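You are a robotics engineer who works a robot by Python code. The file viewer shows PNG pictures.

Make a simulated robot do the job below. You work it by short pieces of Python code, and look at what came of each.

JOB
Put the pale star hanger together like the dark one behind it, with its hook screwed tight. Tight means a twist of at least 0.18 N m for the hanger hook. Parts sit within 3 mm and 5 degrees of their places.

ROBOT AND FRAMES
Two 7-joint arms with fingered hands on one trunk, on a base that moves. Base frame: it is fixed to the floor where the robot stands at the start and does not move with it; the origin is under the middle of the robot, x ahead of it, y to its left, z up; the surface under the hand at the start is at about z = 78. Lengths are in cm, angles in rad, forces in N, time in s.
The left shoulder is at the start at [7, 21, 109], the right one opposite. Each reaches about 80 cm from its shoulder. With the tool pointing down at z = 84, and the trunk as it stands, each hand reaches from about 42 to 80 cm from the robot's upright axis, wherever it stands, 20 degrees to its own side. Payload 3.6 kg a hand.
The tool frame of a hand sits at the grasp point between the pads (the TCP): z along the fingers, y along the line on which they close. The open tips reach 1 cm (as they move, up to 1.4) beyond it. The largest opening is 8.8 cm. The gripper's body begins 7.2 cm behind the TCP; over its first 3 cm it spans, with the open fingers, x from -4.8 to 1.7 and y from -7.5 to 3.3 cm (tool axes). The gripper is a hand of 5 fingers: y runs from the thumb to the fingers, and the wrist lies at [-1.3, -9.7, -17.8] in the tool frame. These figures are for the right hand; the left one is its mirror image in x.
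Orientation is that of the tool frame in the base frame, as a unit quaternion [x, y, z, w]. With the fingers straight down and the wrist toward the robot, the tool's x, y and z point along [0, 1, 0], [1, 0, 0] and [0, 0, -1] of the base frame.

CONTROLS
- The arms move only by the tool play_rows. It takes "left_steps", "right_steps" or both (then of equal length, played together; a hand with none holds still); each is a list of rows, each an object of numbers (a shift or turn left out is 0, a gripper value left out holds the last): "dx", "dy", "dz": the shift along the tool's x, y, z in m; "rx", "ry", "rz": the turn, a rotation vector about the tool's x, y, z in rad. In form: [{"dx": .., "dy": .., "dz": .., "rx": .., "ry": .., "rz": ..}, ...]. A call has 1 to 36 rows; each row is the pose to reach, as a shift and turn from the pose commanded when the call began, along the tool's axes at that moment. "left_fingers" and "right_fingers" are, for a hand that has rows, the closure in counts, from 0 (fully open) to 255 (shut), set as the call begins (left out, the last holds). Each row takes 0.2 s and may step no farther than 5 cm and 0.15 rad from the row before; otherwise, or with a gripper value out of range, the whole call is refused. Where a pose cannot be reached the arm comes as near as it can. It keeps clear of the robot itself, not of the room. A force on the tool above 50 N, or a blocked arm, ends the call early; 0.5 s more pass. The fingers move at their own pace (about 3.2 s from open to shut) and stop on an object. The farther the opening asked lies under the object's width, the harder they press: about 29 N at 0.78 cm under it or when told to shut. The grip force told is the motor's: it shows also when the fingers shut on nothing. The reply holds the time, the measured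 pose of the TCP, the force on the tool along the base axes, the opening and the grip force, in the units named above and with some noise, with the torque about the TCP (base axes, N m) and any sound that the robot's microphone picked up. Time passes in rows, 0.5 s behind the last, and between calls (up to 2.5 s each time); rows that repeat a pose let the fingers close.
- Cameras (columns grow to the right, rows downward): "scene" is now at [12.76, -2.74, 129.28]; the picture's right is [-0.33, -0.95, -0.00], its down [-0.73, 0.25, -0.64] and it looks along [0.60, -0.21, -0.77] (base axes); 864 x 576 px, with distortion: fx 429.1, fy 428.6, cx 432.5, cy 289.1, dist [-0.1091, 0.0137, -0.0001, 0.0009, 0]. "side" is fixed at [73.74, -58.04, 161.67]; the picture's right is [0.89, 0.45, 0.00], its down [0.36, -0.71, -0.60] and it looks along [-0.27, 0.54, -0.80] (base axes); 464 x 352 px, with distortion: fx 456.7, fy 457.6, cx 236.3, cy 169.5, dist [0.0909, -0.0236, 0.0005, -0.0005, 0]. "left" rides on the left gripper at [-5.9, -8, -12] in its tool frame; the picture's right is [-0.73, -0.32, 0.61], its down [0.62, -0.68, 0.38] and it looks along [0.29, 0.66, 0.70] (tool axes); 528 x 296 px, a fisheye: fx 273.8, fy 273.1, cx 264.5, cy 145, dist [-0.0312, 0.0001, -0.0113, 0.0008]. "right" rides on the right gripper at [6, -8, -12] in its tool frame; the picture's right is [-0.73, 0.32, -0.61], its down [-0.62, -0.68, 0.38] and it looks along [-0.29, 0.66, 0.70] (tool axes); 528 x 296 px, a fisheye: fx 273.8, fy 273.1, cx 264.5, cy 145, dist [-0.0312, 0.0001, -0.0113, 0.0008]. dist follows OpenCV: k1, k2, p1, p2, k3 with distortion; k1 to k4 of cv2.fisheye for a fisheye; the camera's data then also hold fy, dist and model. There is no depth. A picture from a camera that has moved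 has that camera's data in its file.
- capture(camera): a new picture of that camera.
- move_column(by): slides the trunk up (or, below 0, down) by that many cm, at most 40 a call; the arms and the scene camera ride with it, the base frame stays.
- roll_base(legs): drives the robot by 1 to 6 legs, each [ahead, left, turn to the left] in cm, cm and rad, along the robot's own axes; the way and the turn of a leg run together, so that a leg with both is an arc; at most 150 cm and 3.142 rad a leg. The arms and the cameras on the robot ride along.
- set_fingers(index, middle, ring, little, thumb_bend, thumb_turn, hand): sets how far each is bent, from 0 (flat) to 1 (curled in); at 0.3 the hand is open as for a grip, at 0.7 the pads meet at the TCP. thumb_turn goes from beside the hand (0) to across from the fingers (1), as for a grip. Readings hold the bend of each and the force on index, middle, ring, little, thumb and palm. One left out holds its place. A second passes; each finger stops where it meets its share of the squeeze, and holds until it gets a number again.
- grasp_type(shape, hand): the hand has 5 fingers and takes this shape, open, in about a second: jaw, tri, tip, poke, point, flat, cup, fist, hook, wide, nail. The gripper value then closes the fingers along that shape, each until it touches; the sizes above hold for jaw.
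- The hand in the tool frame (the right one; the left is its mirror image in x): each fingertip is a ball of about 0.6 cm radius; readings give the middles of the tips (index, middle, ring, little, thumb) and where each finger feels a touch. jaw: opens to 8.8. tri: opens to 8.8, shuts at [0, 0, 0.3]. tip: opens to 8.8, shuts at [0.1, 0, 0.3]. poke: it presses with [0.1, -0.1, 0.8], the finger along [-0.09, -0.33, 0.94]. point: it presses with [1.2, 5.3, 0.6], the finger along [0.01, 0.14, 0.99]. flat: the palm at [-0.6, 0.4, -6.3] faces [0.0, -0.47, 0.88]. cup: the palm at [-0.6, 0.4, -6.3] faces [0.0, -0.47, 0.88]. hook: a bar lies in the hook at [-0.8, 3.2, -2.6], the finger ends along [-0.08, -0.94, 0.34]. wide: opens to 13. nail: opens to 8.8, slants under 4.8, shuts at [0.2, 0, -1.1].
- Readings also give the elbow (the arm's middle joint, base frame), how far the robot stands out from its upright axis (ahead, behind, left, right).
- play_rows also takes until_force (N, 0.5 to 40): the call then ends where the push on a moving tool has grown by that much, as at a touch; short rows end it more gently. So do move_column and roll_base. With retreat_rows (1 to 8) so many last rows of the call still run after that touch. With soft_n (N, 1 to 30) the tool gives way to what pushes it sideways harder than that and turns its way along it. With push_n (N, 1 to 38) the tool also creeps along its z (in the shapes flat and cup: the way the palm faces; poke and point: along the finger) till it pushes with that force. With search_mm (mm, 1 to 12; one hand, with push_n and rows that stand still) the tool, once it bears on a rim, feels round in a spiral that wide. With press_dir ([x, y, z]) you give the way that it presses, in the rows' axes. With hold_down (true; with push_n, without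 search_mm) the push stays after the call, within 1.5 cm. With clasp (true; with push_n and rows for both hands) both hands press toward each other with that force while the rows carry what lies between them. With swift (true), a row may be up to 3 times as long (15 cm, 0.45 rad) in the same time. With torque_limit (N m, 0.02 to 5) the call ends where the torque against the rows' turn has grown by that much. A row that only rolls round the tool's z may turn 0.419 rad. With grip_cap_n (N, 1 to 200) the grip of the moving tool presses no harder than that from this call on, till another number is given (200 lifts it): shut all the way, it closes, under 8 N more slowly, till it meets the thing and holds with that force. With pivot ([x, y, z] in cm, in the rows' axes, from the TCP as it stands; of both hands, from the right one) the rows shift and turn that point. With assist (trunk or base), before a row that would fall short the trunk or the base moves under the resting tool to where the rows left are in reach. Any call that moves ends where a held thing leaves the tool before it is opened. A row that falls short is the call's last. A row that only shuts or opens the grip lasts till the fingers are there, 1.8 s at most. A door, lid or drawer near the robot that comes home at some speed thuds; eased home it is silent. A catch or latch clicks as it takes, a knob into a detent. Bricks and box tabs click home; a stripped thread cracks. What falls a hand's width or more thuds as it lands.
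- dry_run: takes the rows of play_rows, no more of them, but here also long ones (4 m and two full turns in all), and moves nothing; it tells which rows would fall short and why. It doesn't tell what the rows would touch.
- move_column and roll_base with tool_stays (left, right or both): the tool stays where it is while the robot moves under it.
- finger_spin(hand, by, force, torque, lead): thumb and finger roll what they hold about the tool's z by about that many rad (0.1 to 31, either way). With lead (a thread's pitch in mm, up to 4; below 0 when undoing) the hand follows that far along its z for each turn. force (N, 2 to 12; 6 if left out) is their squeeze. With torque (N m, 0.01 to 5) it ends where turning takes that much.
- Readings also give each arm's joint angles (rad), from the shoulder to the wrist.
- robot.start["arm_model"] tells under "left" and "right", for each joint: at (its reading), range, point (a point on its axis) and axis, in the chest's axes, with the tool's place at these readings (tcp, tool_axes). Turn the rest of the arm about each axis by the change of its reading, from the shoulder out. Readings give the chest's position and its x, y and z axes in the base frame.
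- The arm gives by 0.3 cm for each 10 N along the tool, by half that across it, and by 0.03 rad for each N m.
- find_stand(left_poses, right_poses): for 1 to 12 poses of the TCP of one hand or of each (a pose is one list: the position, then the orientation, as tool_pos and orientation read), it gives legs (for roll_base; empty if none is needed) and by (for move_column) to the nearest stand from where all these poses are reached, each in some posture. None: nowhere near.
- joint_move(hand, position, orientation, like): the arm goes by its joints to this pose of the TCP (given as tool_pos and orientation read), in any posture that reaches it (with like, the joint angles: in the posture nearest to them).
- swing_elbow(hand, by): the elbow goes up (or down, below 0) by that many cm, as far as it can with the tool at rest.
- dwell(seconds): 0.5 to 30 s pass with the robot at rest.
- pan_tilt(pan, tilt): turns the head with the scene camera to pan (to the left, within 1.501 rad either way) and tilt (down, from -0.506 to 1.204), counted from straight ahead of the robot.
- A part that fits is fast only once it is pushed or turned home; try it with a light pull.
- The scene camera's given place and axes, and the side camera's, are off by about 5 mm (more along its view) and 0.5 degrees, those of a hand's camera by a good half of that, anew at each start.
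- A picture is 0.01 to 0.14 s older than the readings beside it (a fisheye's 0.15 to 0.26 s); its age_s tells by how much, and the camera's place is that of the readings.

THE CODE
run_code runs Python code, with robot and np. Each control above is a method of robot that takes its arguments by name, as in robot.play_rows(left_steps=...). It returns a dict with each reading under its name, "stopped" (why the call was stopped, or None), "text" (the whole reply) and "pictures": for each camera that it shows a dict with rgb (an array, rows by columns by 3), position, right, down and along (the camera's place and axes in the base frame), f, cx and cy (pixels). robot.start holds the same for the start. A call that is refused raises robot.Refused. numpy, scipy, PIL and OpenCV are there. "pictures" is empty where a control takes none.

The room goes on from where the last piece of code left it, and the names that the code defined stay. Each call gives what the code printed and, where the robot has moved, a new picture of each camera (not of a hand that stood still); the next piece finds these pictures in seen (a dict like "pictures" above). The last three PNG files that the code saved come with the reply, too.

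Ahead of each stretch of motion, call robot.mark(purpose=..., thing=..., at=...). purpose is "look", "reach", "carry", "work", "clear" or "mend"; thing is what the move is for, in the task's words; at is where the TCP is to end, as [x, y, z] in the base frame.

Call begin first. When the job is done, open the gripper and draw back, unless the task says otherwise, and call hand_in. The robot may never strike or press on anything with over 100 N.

Request:
begin()

```text
The code runs in /workdir/runs/start0.
time: 0.0
left_tool_pos: [58.45, 3.08, 101.86]
left_orientation: [0.707, 0.707, 0.0, -0.001]
left_contact_force: [0.0, -0.6, 0.4]
left_moment: [0.03, -0.03, 0.01]
left_width: 8.78
left_gripper_force: 0.1
left_shape: jaw
left_bend: [0.3, 0.3, 0.3, 0.3, 0.3, 0.97]
left_finger forces: [0.0, 0.1, 0.0, 0.0, 0.0, 0.0]
left_fingertips: [[-0.49, 5.0, 0.17], [0.89, 5.0, 0.37], [2.33, 5.07, 0.01], [3.6, 4.82, -1.66], [0.02, -4.96, 0.17]]
left_joint angles: [1.841, 0.401, -1.593, 1.588, 1.218, -1.412, 1.22]
left_elbow: [35.22, 30.29, 116.89]
right_tool_pos: [40.41, -38.45, 105.61]
right_orientation: [0.707, 0.707, 0.0, -0.001]
right_contact_force: [0.3, 0.5, 0.0]
right_moment: [-0.01, 0.0, 0.03]
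right_width: 8.77
right_gripper_force: 0.1
right_shape: jaw
right_bend: [0.3, 0.3, 0.3, 0.3, 0.3, 0.97]
right_finger forces: [0.0, 0.0, 0.0, 0.0, 0.0, 0.0]
right_fingertips: [[0.5, 4.91, 0.22], [-0.93, 4.92, 0.31], [-2.3, 5.01, 0.03], [-3.6, 4.8, -1.61], [-0.12, -4.95, 0.1]]
right_joint angles: [0.592, 1.96, -0.281, 2.162, 1.733, -1.084, 0.508]
right_elbow: [3.17, -49.46, 119.77]
trunk travel left (down, up): [-62.5, 31.5]
robot x, y, heading: [0.38, -0.01, 0.003]
stands out: [64.9, 26.7, 36.3, 57.3]
chest position: [0.22, -0.17, 108.92]
chest axes: [[1.0, 0.0, -0.0023], [0.0, 1.0, 0.0012], [0.0023, -0.0012, 1.0]]
head pan, tilt: [-0.333, 0.88]
at 0 s; pictures: scene, right, left, side
```

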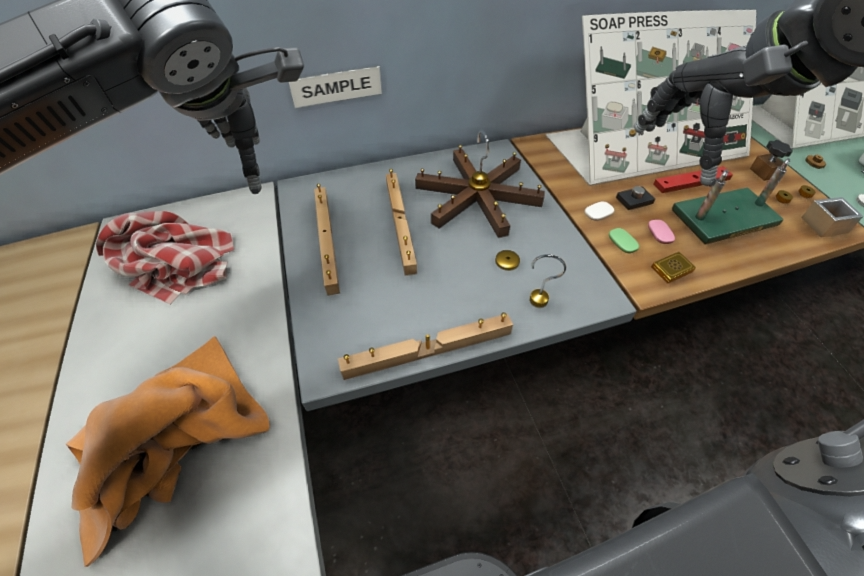

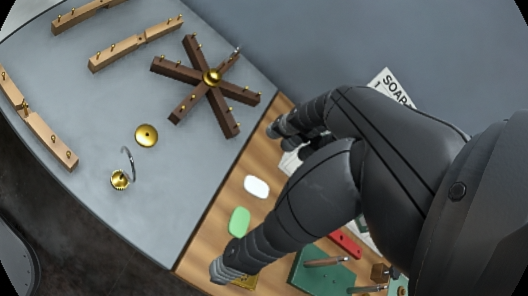

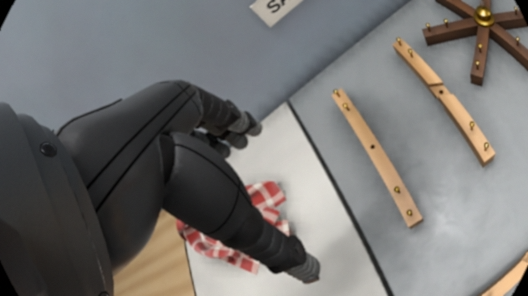

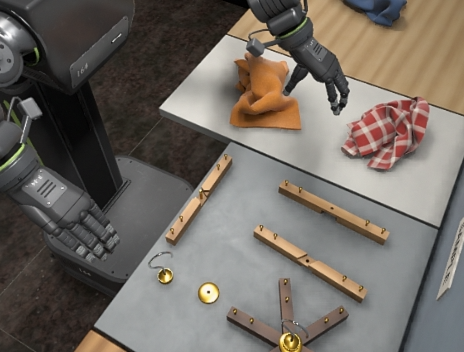

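```python
from PIL import Image
import cv2, json
S=robot.start
print(S.keys())
P=S['pictures']
for k,v in P.items():
    print(k,{a:(b if a!='rgb' else b.shape) for a,b in v.items()})
def crop(p,box,s,name):
    im=Image.fromarray(p['rgb']).crop(box)
    im=im.resize((im.width*s,im.height*s),Image.BICUBIC); im.save(name)
crop(P['scene'],(300,120,590,400),4,'a.png')
crop(P['side'],(130,140,410,352),4,'b.png')
crop(P['right'],(0,0,290,220),4,'c.png')
print(S['arm_model'])
```

```text
dict_keys(['stopped', 'text', 'time', 'left_tool_pos', 'left_orientation', 'left_contact_force', 'left_moment', 'left_width', 'left_gripper_force', 'left_shape', 'left_bend', 'left_finger forces', 'left_fingertips', 'left_joint angles', 'left_elbow', 'right_tool_pos', 'right_orientation', 'right_contact_force', 'right_moment', 'right_width', 'right_gripper_force', 'right_shape', 'right_bend', 'right_finger forces', 'right_fingertips', 'right_joint angles', 'right_elbow', 'trunk travel left (down, up)', 'robot x, y, heading', 'stands out', 'chest position', 'chest axes', 'head pan, tilt', 'pictures', 'arm_model'])
scene {'position': array([ 12.76,  -2.74, 129.28]), 'right': array([-3.265e-01, -9.452e-01, -4.000e-04]), 'down': array([-0.7296,  0.2523, -0.6356]), 'along': array([ 0.6009, -0.2072, -0.772 ]), 'f': 429.1, 'cx': 432.5, 'cy': 289.1, 'fy': 428.6, 'dist': array([-1.091e-01,  1.370e-02, -1.000e-04,  9.000e-04,  0.000e+00]), 'model': 'radial', 'age_s': 0.016, 'rgb': (576, 864, 3)}
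right {'position': array([ 32.53, -32.58, 117.74]), 'right': array([ 0.3222, -0.7277,  0.6055]), 'down': array([-0.6825, -0.6218, -0.384 ]), 'along': array([ 0.6559, -0.2895, -0.6971]), 'f': 273.8, 'cx': 264.5, 'cy': 145.0, 'fy': 273.1, 'dist': array([-0.0312,  0.0001, -0.0113,  0.0008]), 'model': 'fisheye', 'age_s': 0.193, 'rgb': (296, 528, 3)}
left {'position': array([ 50.58,  -2.82, 113.82]), 'right': array([-0.3245, -0.7263, -0.6058]), 'down': array([-0.6813,  0.6238, -0.3829]), 'along': array([ 0.6561,  0.2886, -0.6973]), 'f': 273.8, 'cx': 264.5, 'cy': 145.0, 'fy': 273.1, 'dist': array([-0.0312,  0.0001, -0.0113,  0.0008]), 'model': 'fisheye', 'age_s': 0.19, 'rgb': (296, 528, 3)}
side {'position': array([ 73.74, -58.04, 161.67]), 'right': array([0.8916, 0.4528, 0.    ]), 'down': array([ 0.3606, -0.7101, -0.6047]), 'along': array([-0.2738,  0.5392, -0.7964]), 'f': 456.7, 'cx': 236.3, 'cy': 169.5, 'fy': 457.6, 'dist': array([ 0.0909, -0.0236,  0.0005, -0.0005,  0.    ]), 'model': 'radial', 'age_s': 0.016, 'rgb': (352, 464, 3)}
{'left': {'at': [1.8422, 0.40143, -1.59314, 1.5886, 1.21876, -1.41215, 1.21964], 'range': [[-1.15192, 2.96706], [-0.40143, 2.56563], [-2.56563, 2.56563], [0.03491, 2.51327], [-2.86234, 2.86234], [-1.41372, 1.41372], [-3.00197, 3.00197]], 'point': [[6.75, 14.37, 0.01], [6.75, 21.16, 0.0], [14.91, 24.76, 2.29], [35.05, 30.48, 7.87], [41.06, 22.93, 9.35], [48.31, 4.57, 10.95], [51.64, 4.56, 6.57]], 'axis': [[0.0, -1.0, 0.0012], [-0.2703, 0.0012, 0.9628], [-0.8863, -0.391, -0.2483], [0.2618, 0.0194, -0.9649], [-0.3662, 0.927, -0.0807], [-0.7479, -0.3448, -0.5672], [-0.6046, 0.0011, 0.7965]], 'slides': [False, False, False, False, False, False, False], 'tcp': [58.06, 3.29, -6.8], 'tool_axes': [[0.0, 1.0, -0.0014], [1.0, 0.0, 0.0035], [0.0035, -0.0014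, -1.0]]}, 'right': {'at': [0.59254, 1.96053, -0.28065, 2.16316, 1.73276, -1.08437, 0.50772], 'range': [[-1.15192, 2.96706], [-0.40143, 2.56563], [-2.56563, 2.56563], [0.03491, 2.51327], [-2.86234, 2.86234], [-1.41372, 1.41372], [-3.00197, 3.00197]], 'point': [[6.75, -14.1, 0.05], [6.75, -20.9, 0.06], [4.79, -29.41, 2.96], [2.95, -49.57, 10.69], [12.34, -47.97, 12.87], [30.12, -39.47, 14.74], [33.45, -39.47, 10.36]], 'axis': [[0.0, -1.0, 0.0012], [-0.8283, -0.0007, -0.5603], [-0.2129, -0.9246, 0.3158], [-0.2687, 0.3662, 0.8909], [0.8982, 0.4293, 0.0944], [0.3866, -0.8739, 0.2947], [0.6046, -0.0011, -0.7965]], 'slides': [False, False, False, False, False, False, False], 'tcp': [39.88, -38.23, -3.01], 'tool_axes': [[0.0008, 1.0, -0.0008], [1.0, -0.0008, 0.0035], [0.0035, -0.0008, -1.0]]}}
at 0 s; pictures: a.png, b.png, c.png
```

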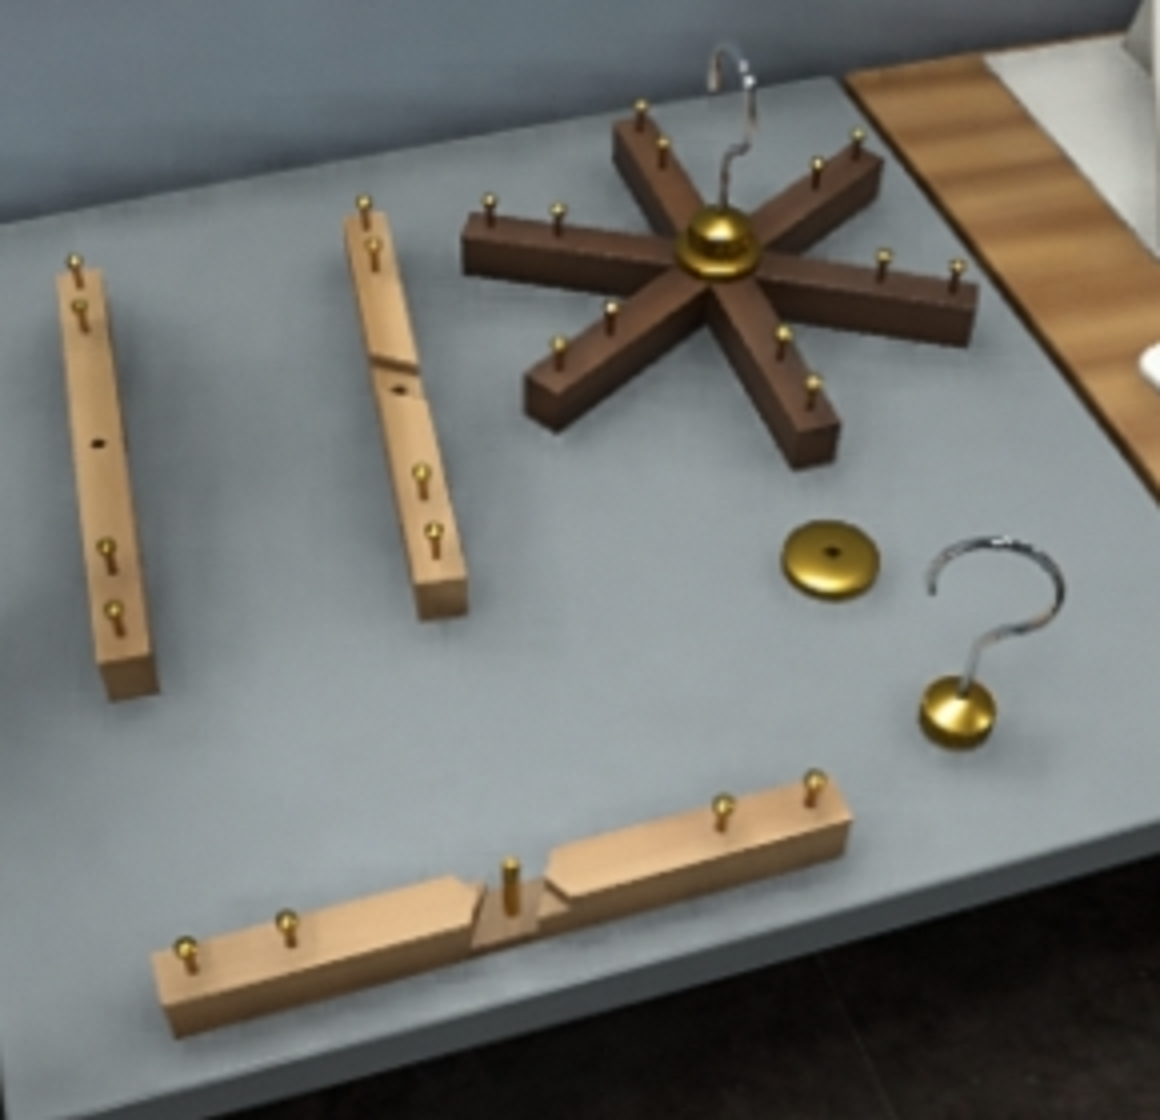

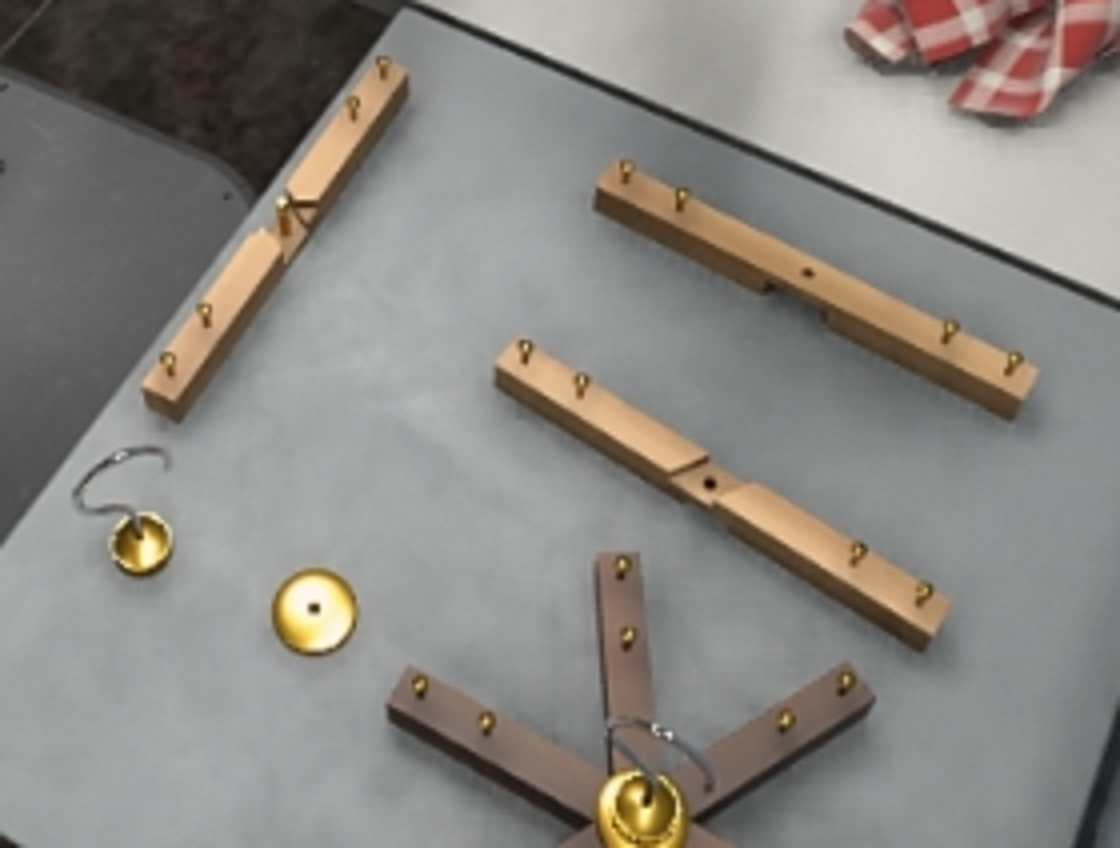

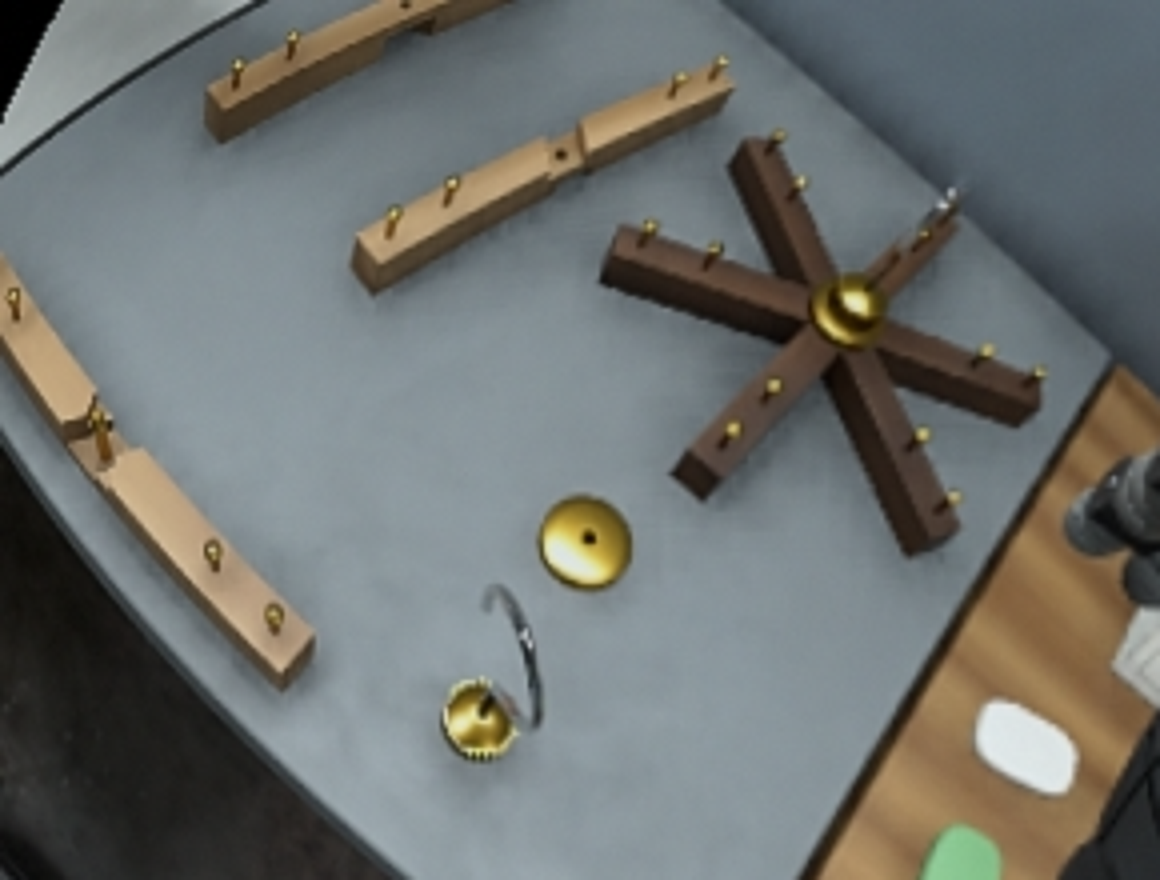

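```python
def avgcap(cam,n=6):
    ps=[robot.capture(camera=cam)['pictures'][cam] for i in range(n)]
    p=dict(ps[-1]); p['rgb']=np.mean([q['rgb'].astype(float) for q in ps],0).round().astype(np.uint8)
    for k in ['position','right','down','along']:
        p[k]=np.mean([q[k] for q in ps],0)
    return p
P0={c:avgcap(c) for c in ['scene','side','left','right']}
for c in P0: print(c,P0[c]['position'],P0[c]['along'])
def crop(p,box,s,name=None,grid=True):
    x0,y0,x1,y1=box
    a=p['rgb'][y0:y1,x0:x1]
    im=cv2.resize(a,None,fx=s,fy=s,interpolation=cv2.INTER_CUBIC)
    if grid:
        st=10
        for x in range((x0//st+1)*st,x1,st):
            X=int((x-x0+0.5)*s); cv2.line(im,(X,0),(X,6),(255,0,0),1); cv2.putText(im,str(x),(X-12,18),0,0.38,(255,0,0),1)
        for y in range((y0//st+1)*st,y1,st):
            Y=int((y-y0+0.5)*s); cv2.line(im,(0,Y),(6,Y),(255,0,0),1); cv2.putText(im,str(y),(8,Y+4),0,0.38,(255,0,0),1)
    if name: Image.fromarray(im).save(name)
    return im
crop(P0['scene'],(330,300,530,390),7,'a.png')
crop(P0['side'],(240,170,400,310),8,'b.png')
crop(P0['left'],(320,0,528,240),5,'c.png');
```

```text
scene [ 12.76  -2.74 129.28] [ 0.6009 -0.2072 -0.772 ]
side [ 73.74 -58.04 161.67] [-0.2738  0.5392 -0.7964]
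left [ 50.58  -2.82 113.82] [ 0.6561  0.2886 -0.6973]
right [ 32.53 -32.58 117.74] [ 0.6559 -0.2895 -0.6971]
at 0 s; pictures: a.png, b.png, c.png
```

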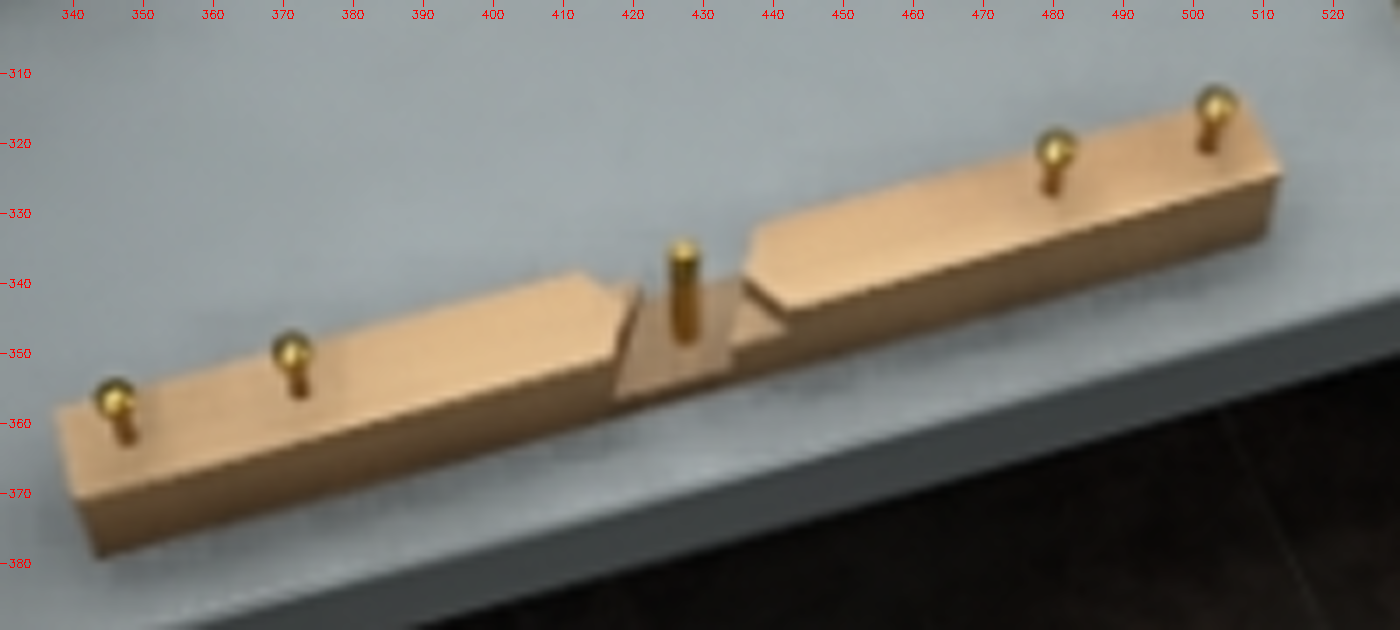

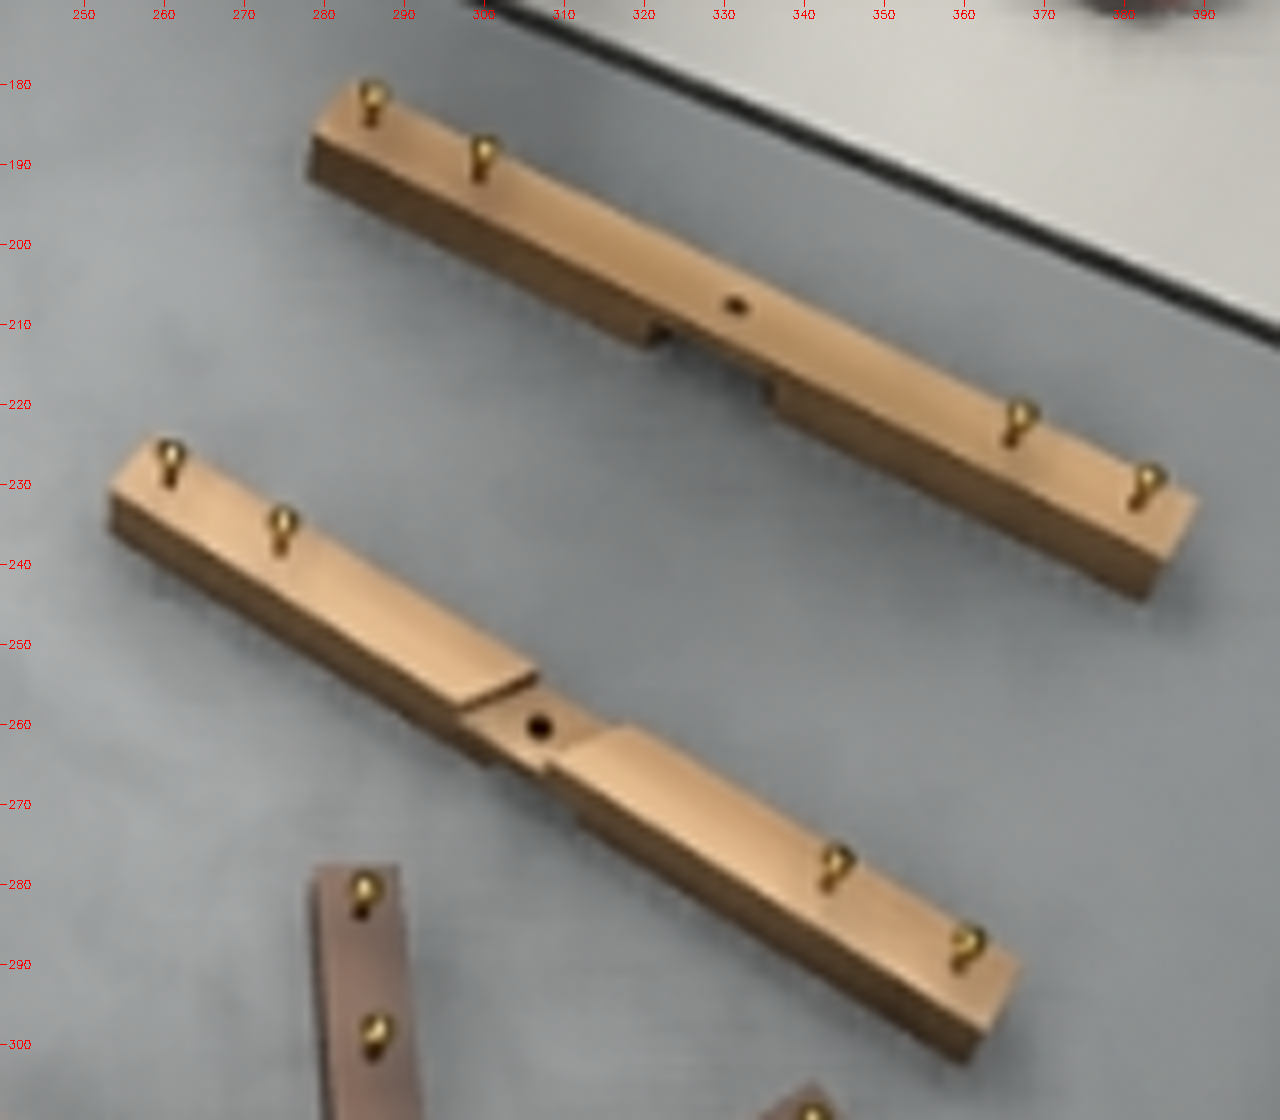

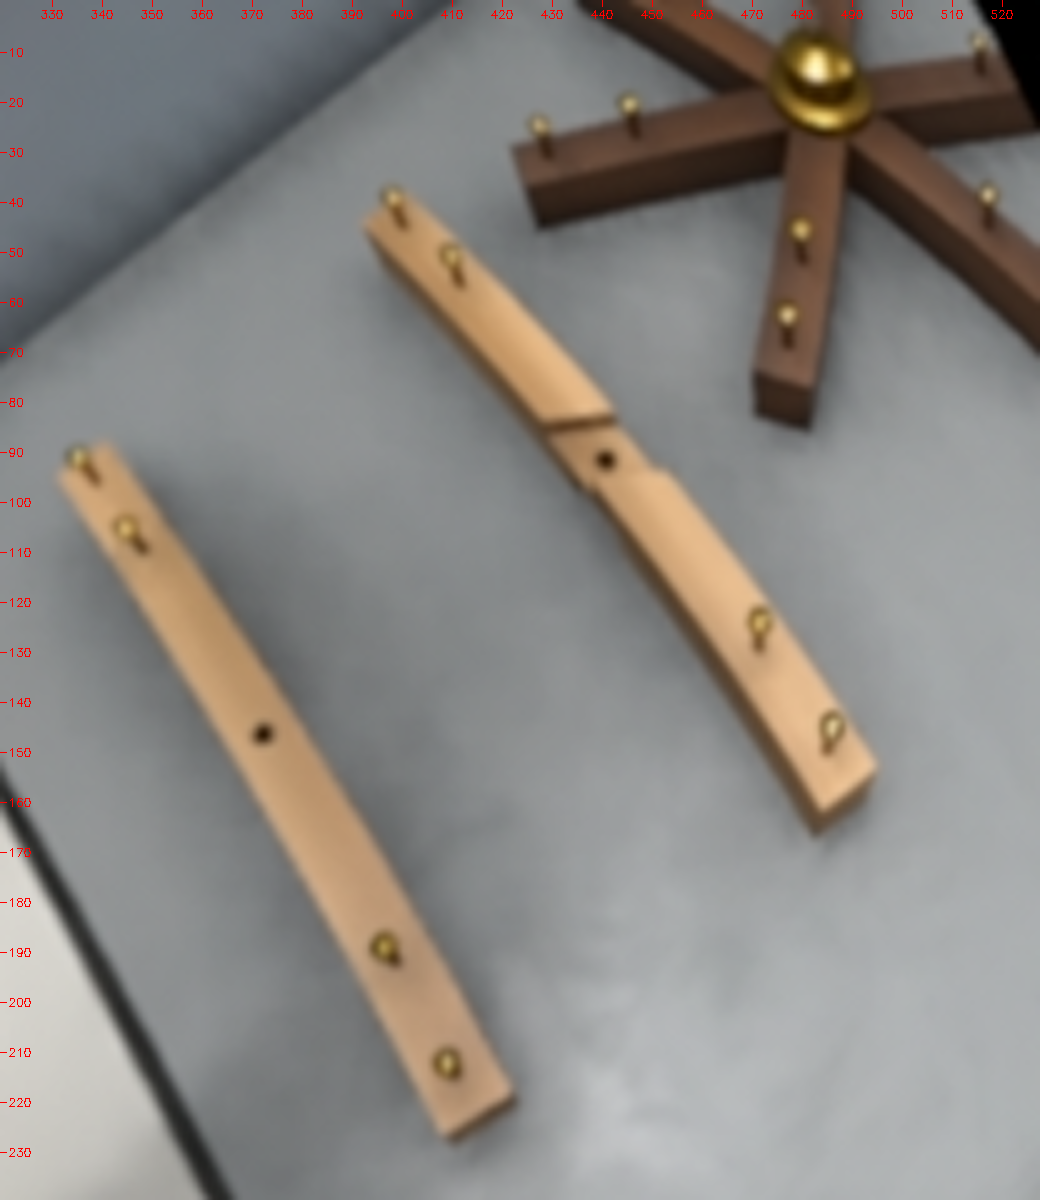

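```python
crop(P0['scene'],(305,155,445,305),8,'a.png')
crop(P0['side'],(140,145,250,310),7,'b.png')
crop(P0['right'],(0,0,200,200),6,'c.png');
```

```text
at 0 s; pictures: a.png, b.png, c.png
```

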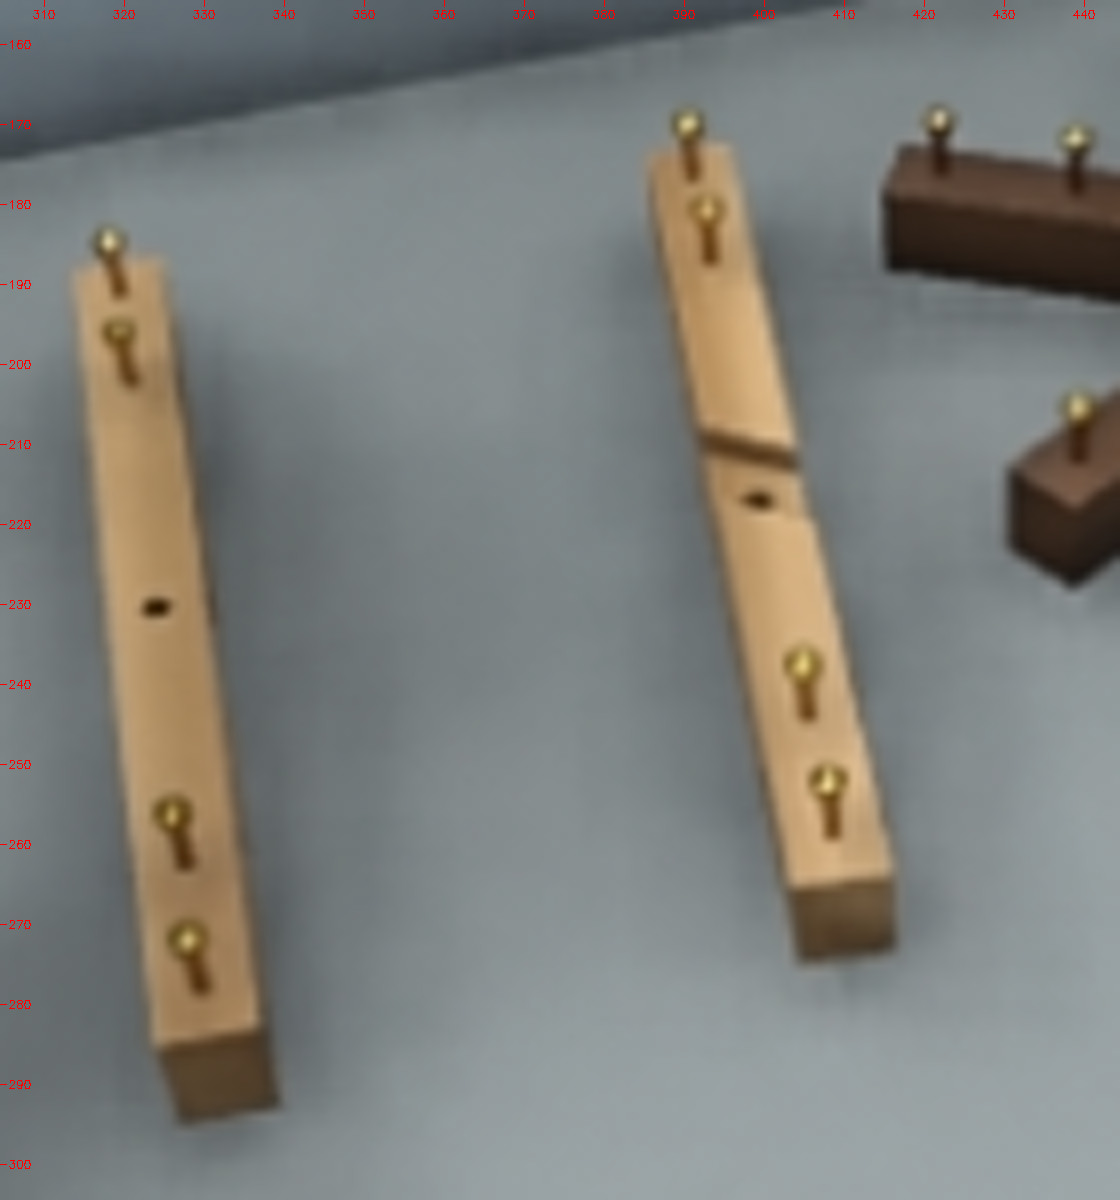

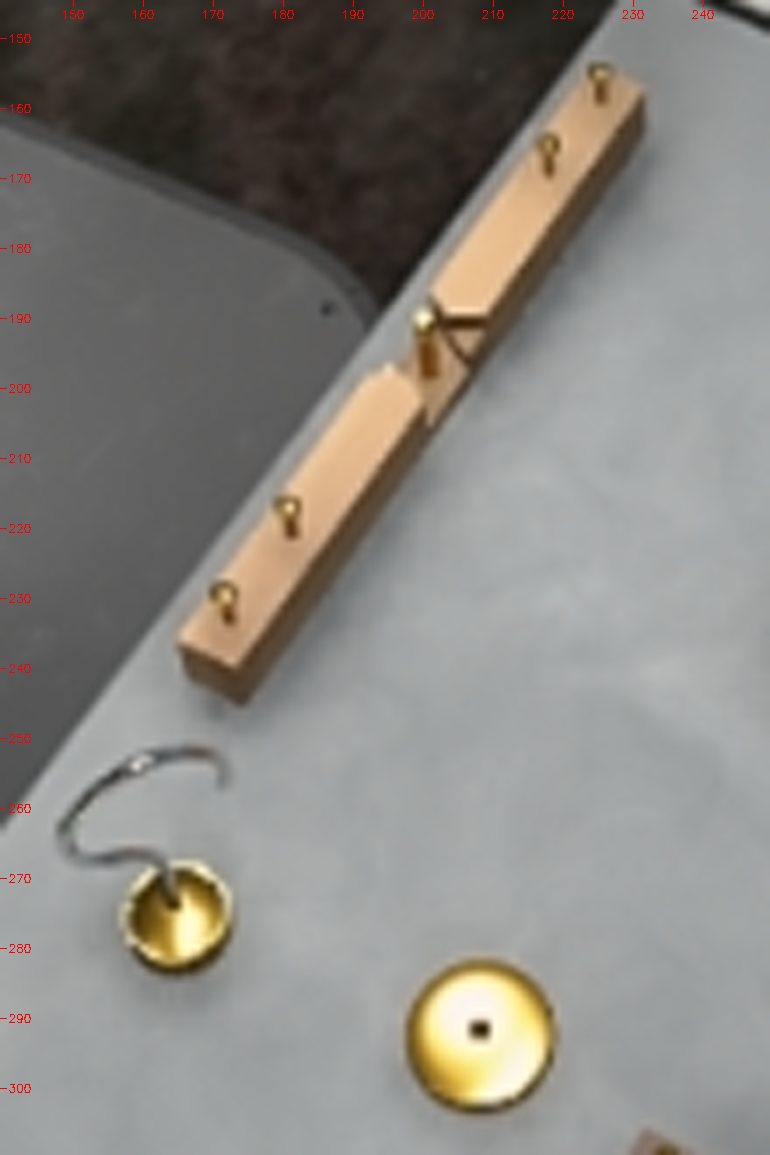

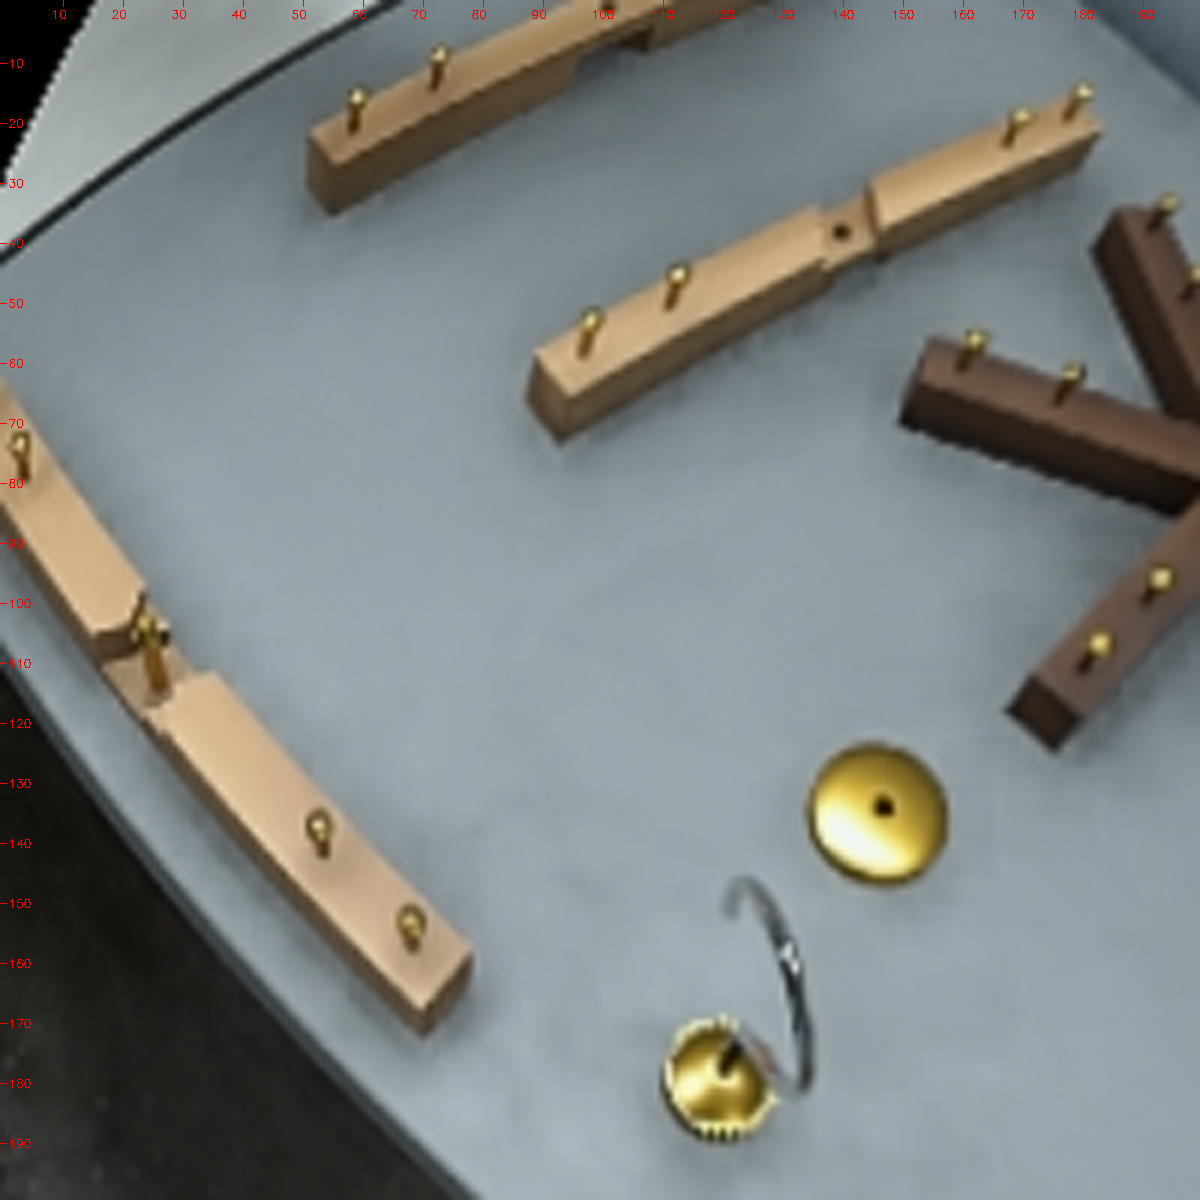

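```python
crop(P0['scene'],(405,120,585,315),6,'a.png')
crop(P0['side'],(215,265,365,352),8,'b.png')
crop(P0['right'],(140,20,280,150),8,'c.png');
```

```text
at 0 s; pictures: a.png, b.png, c.png
```

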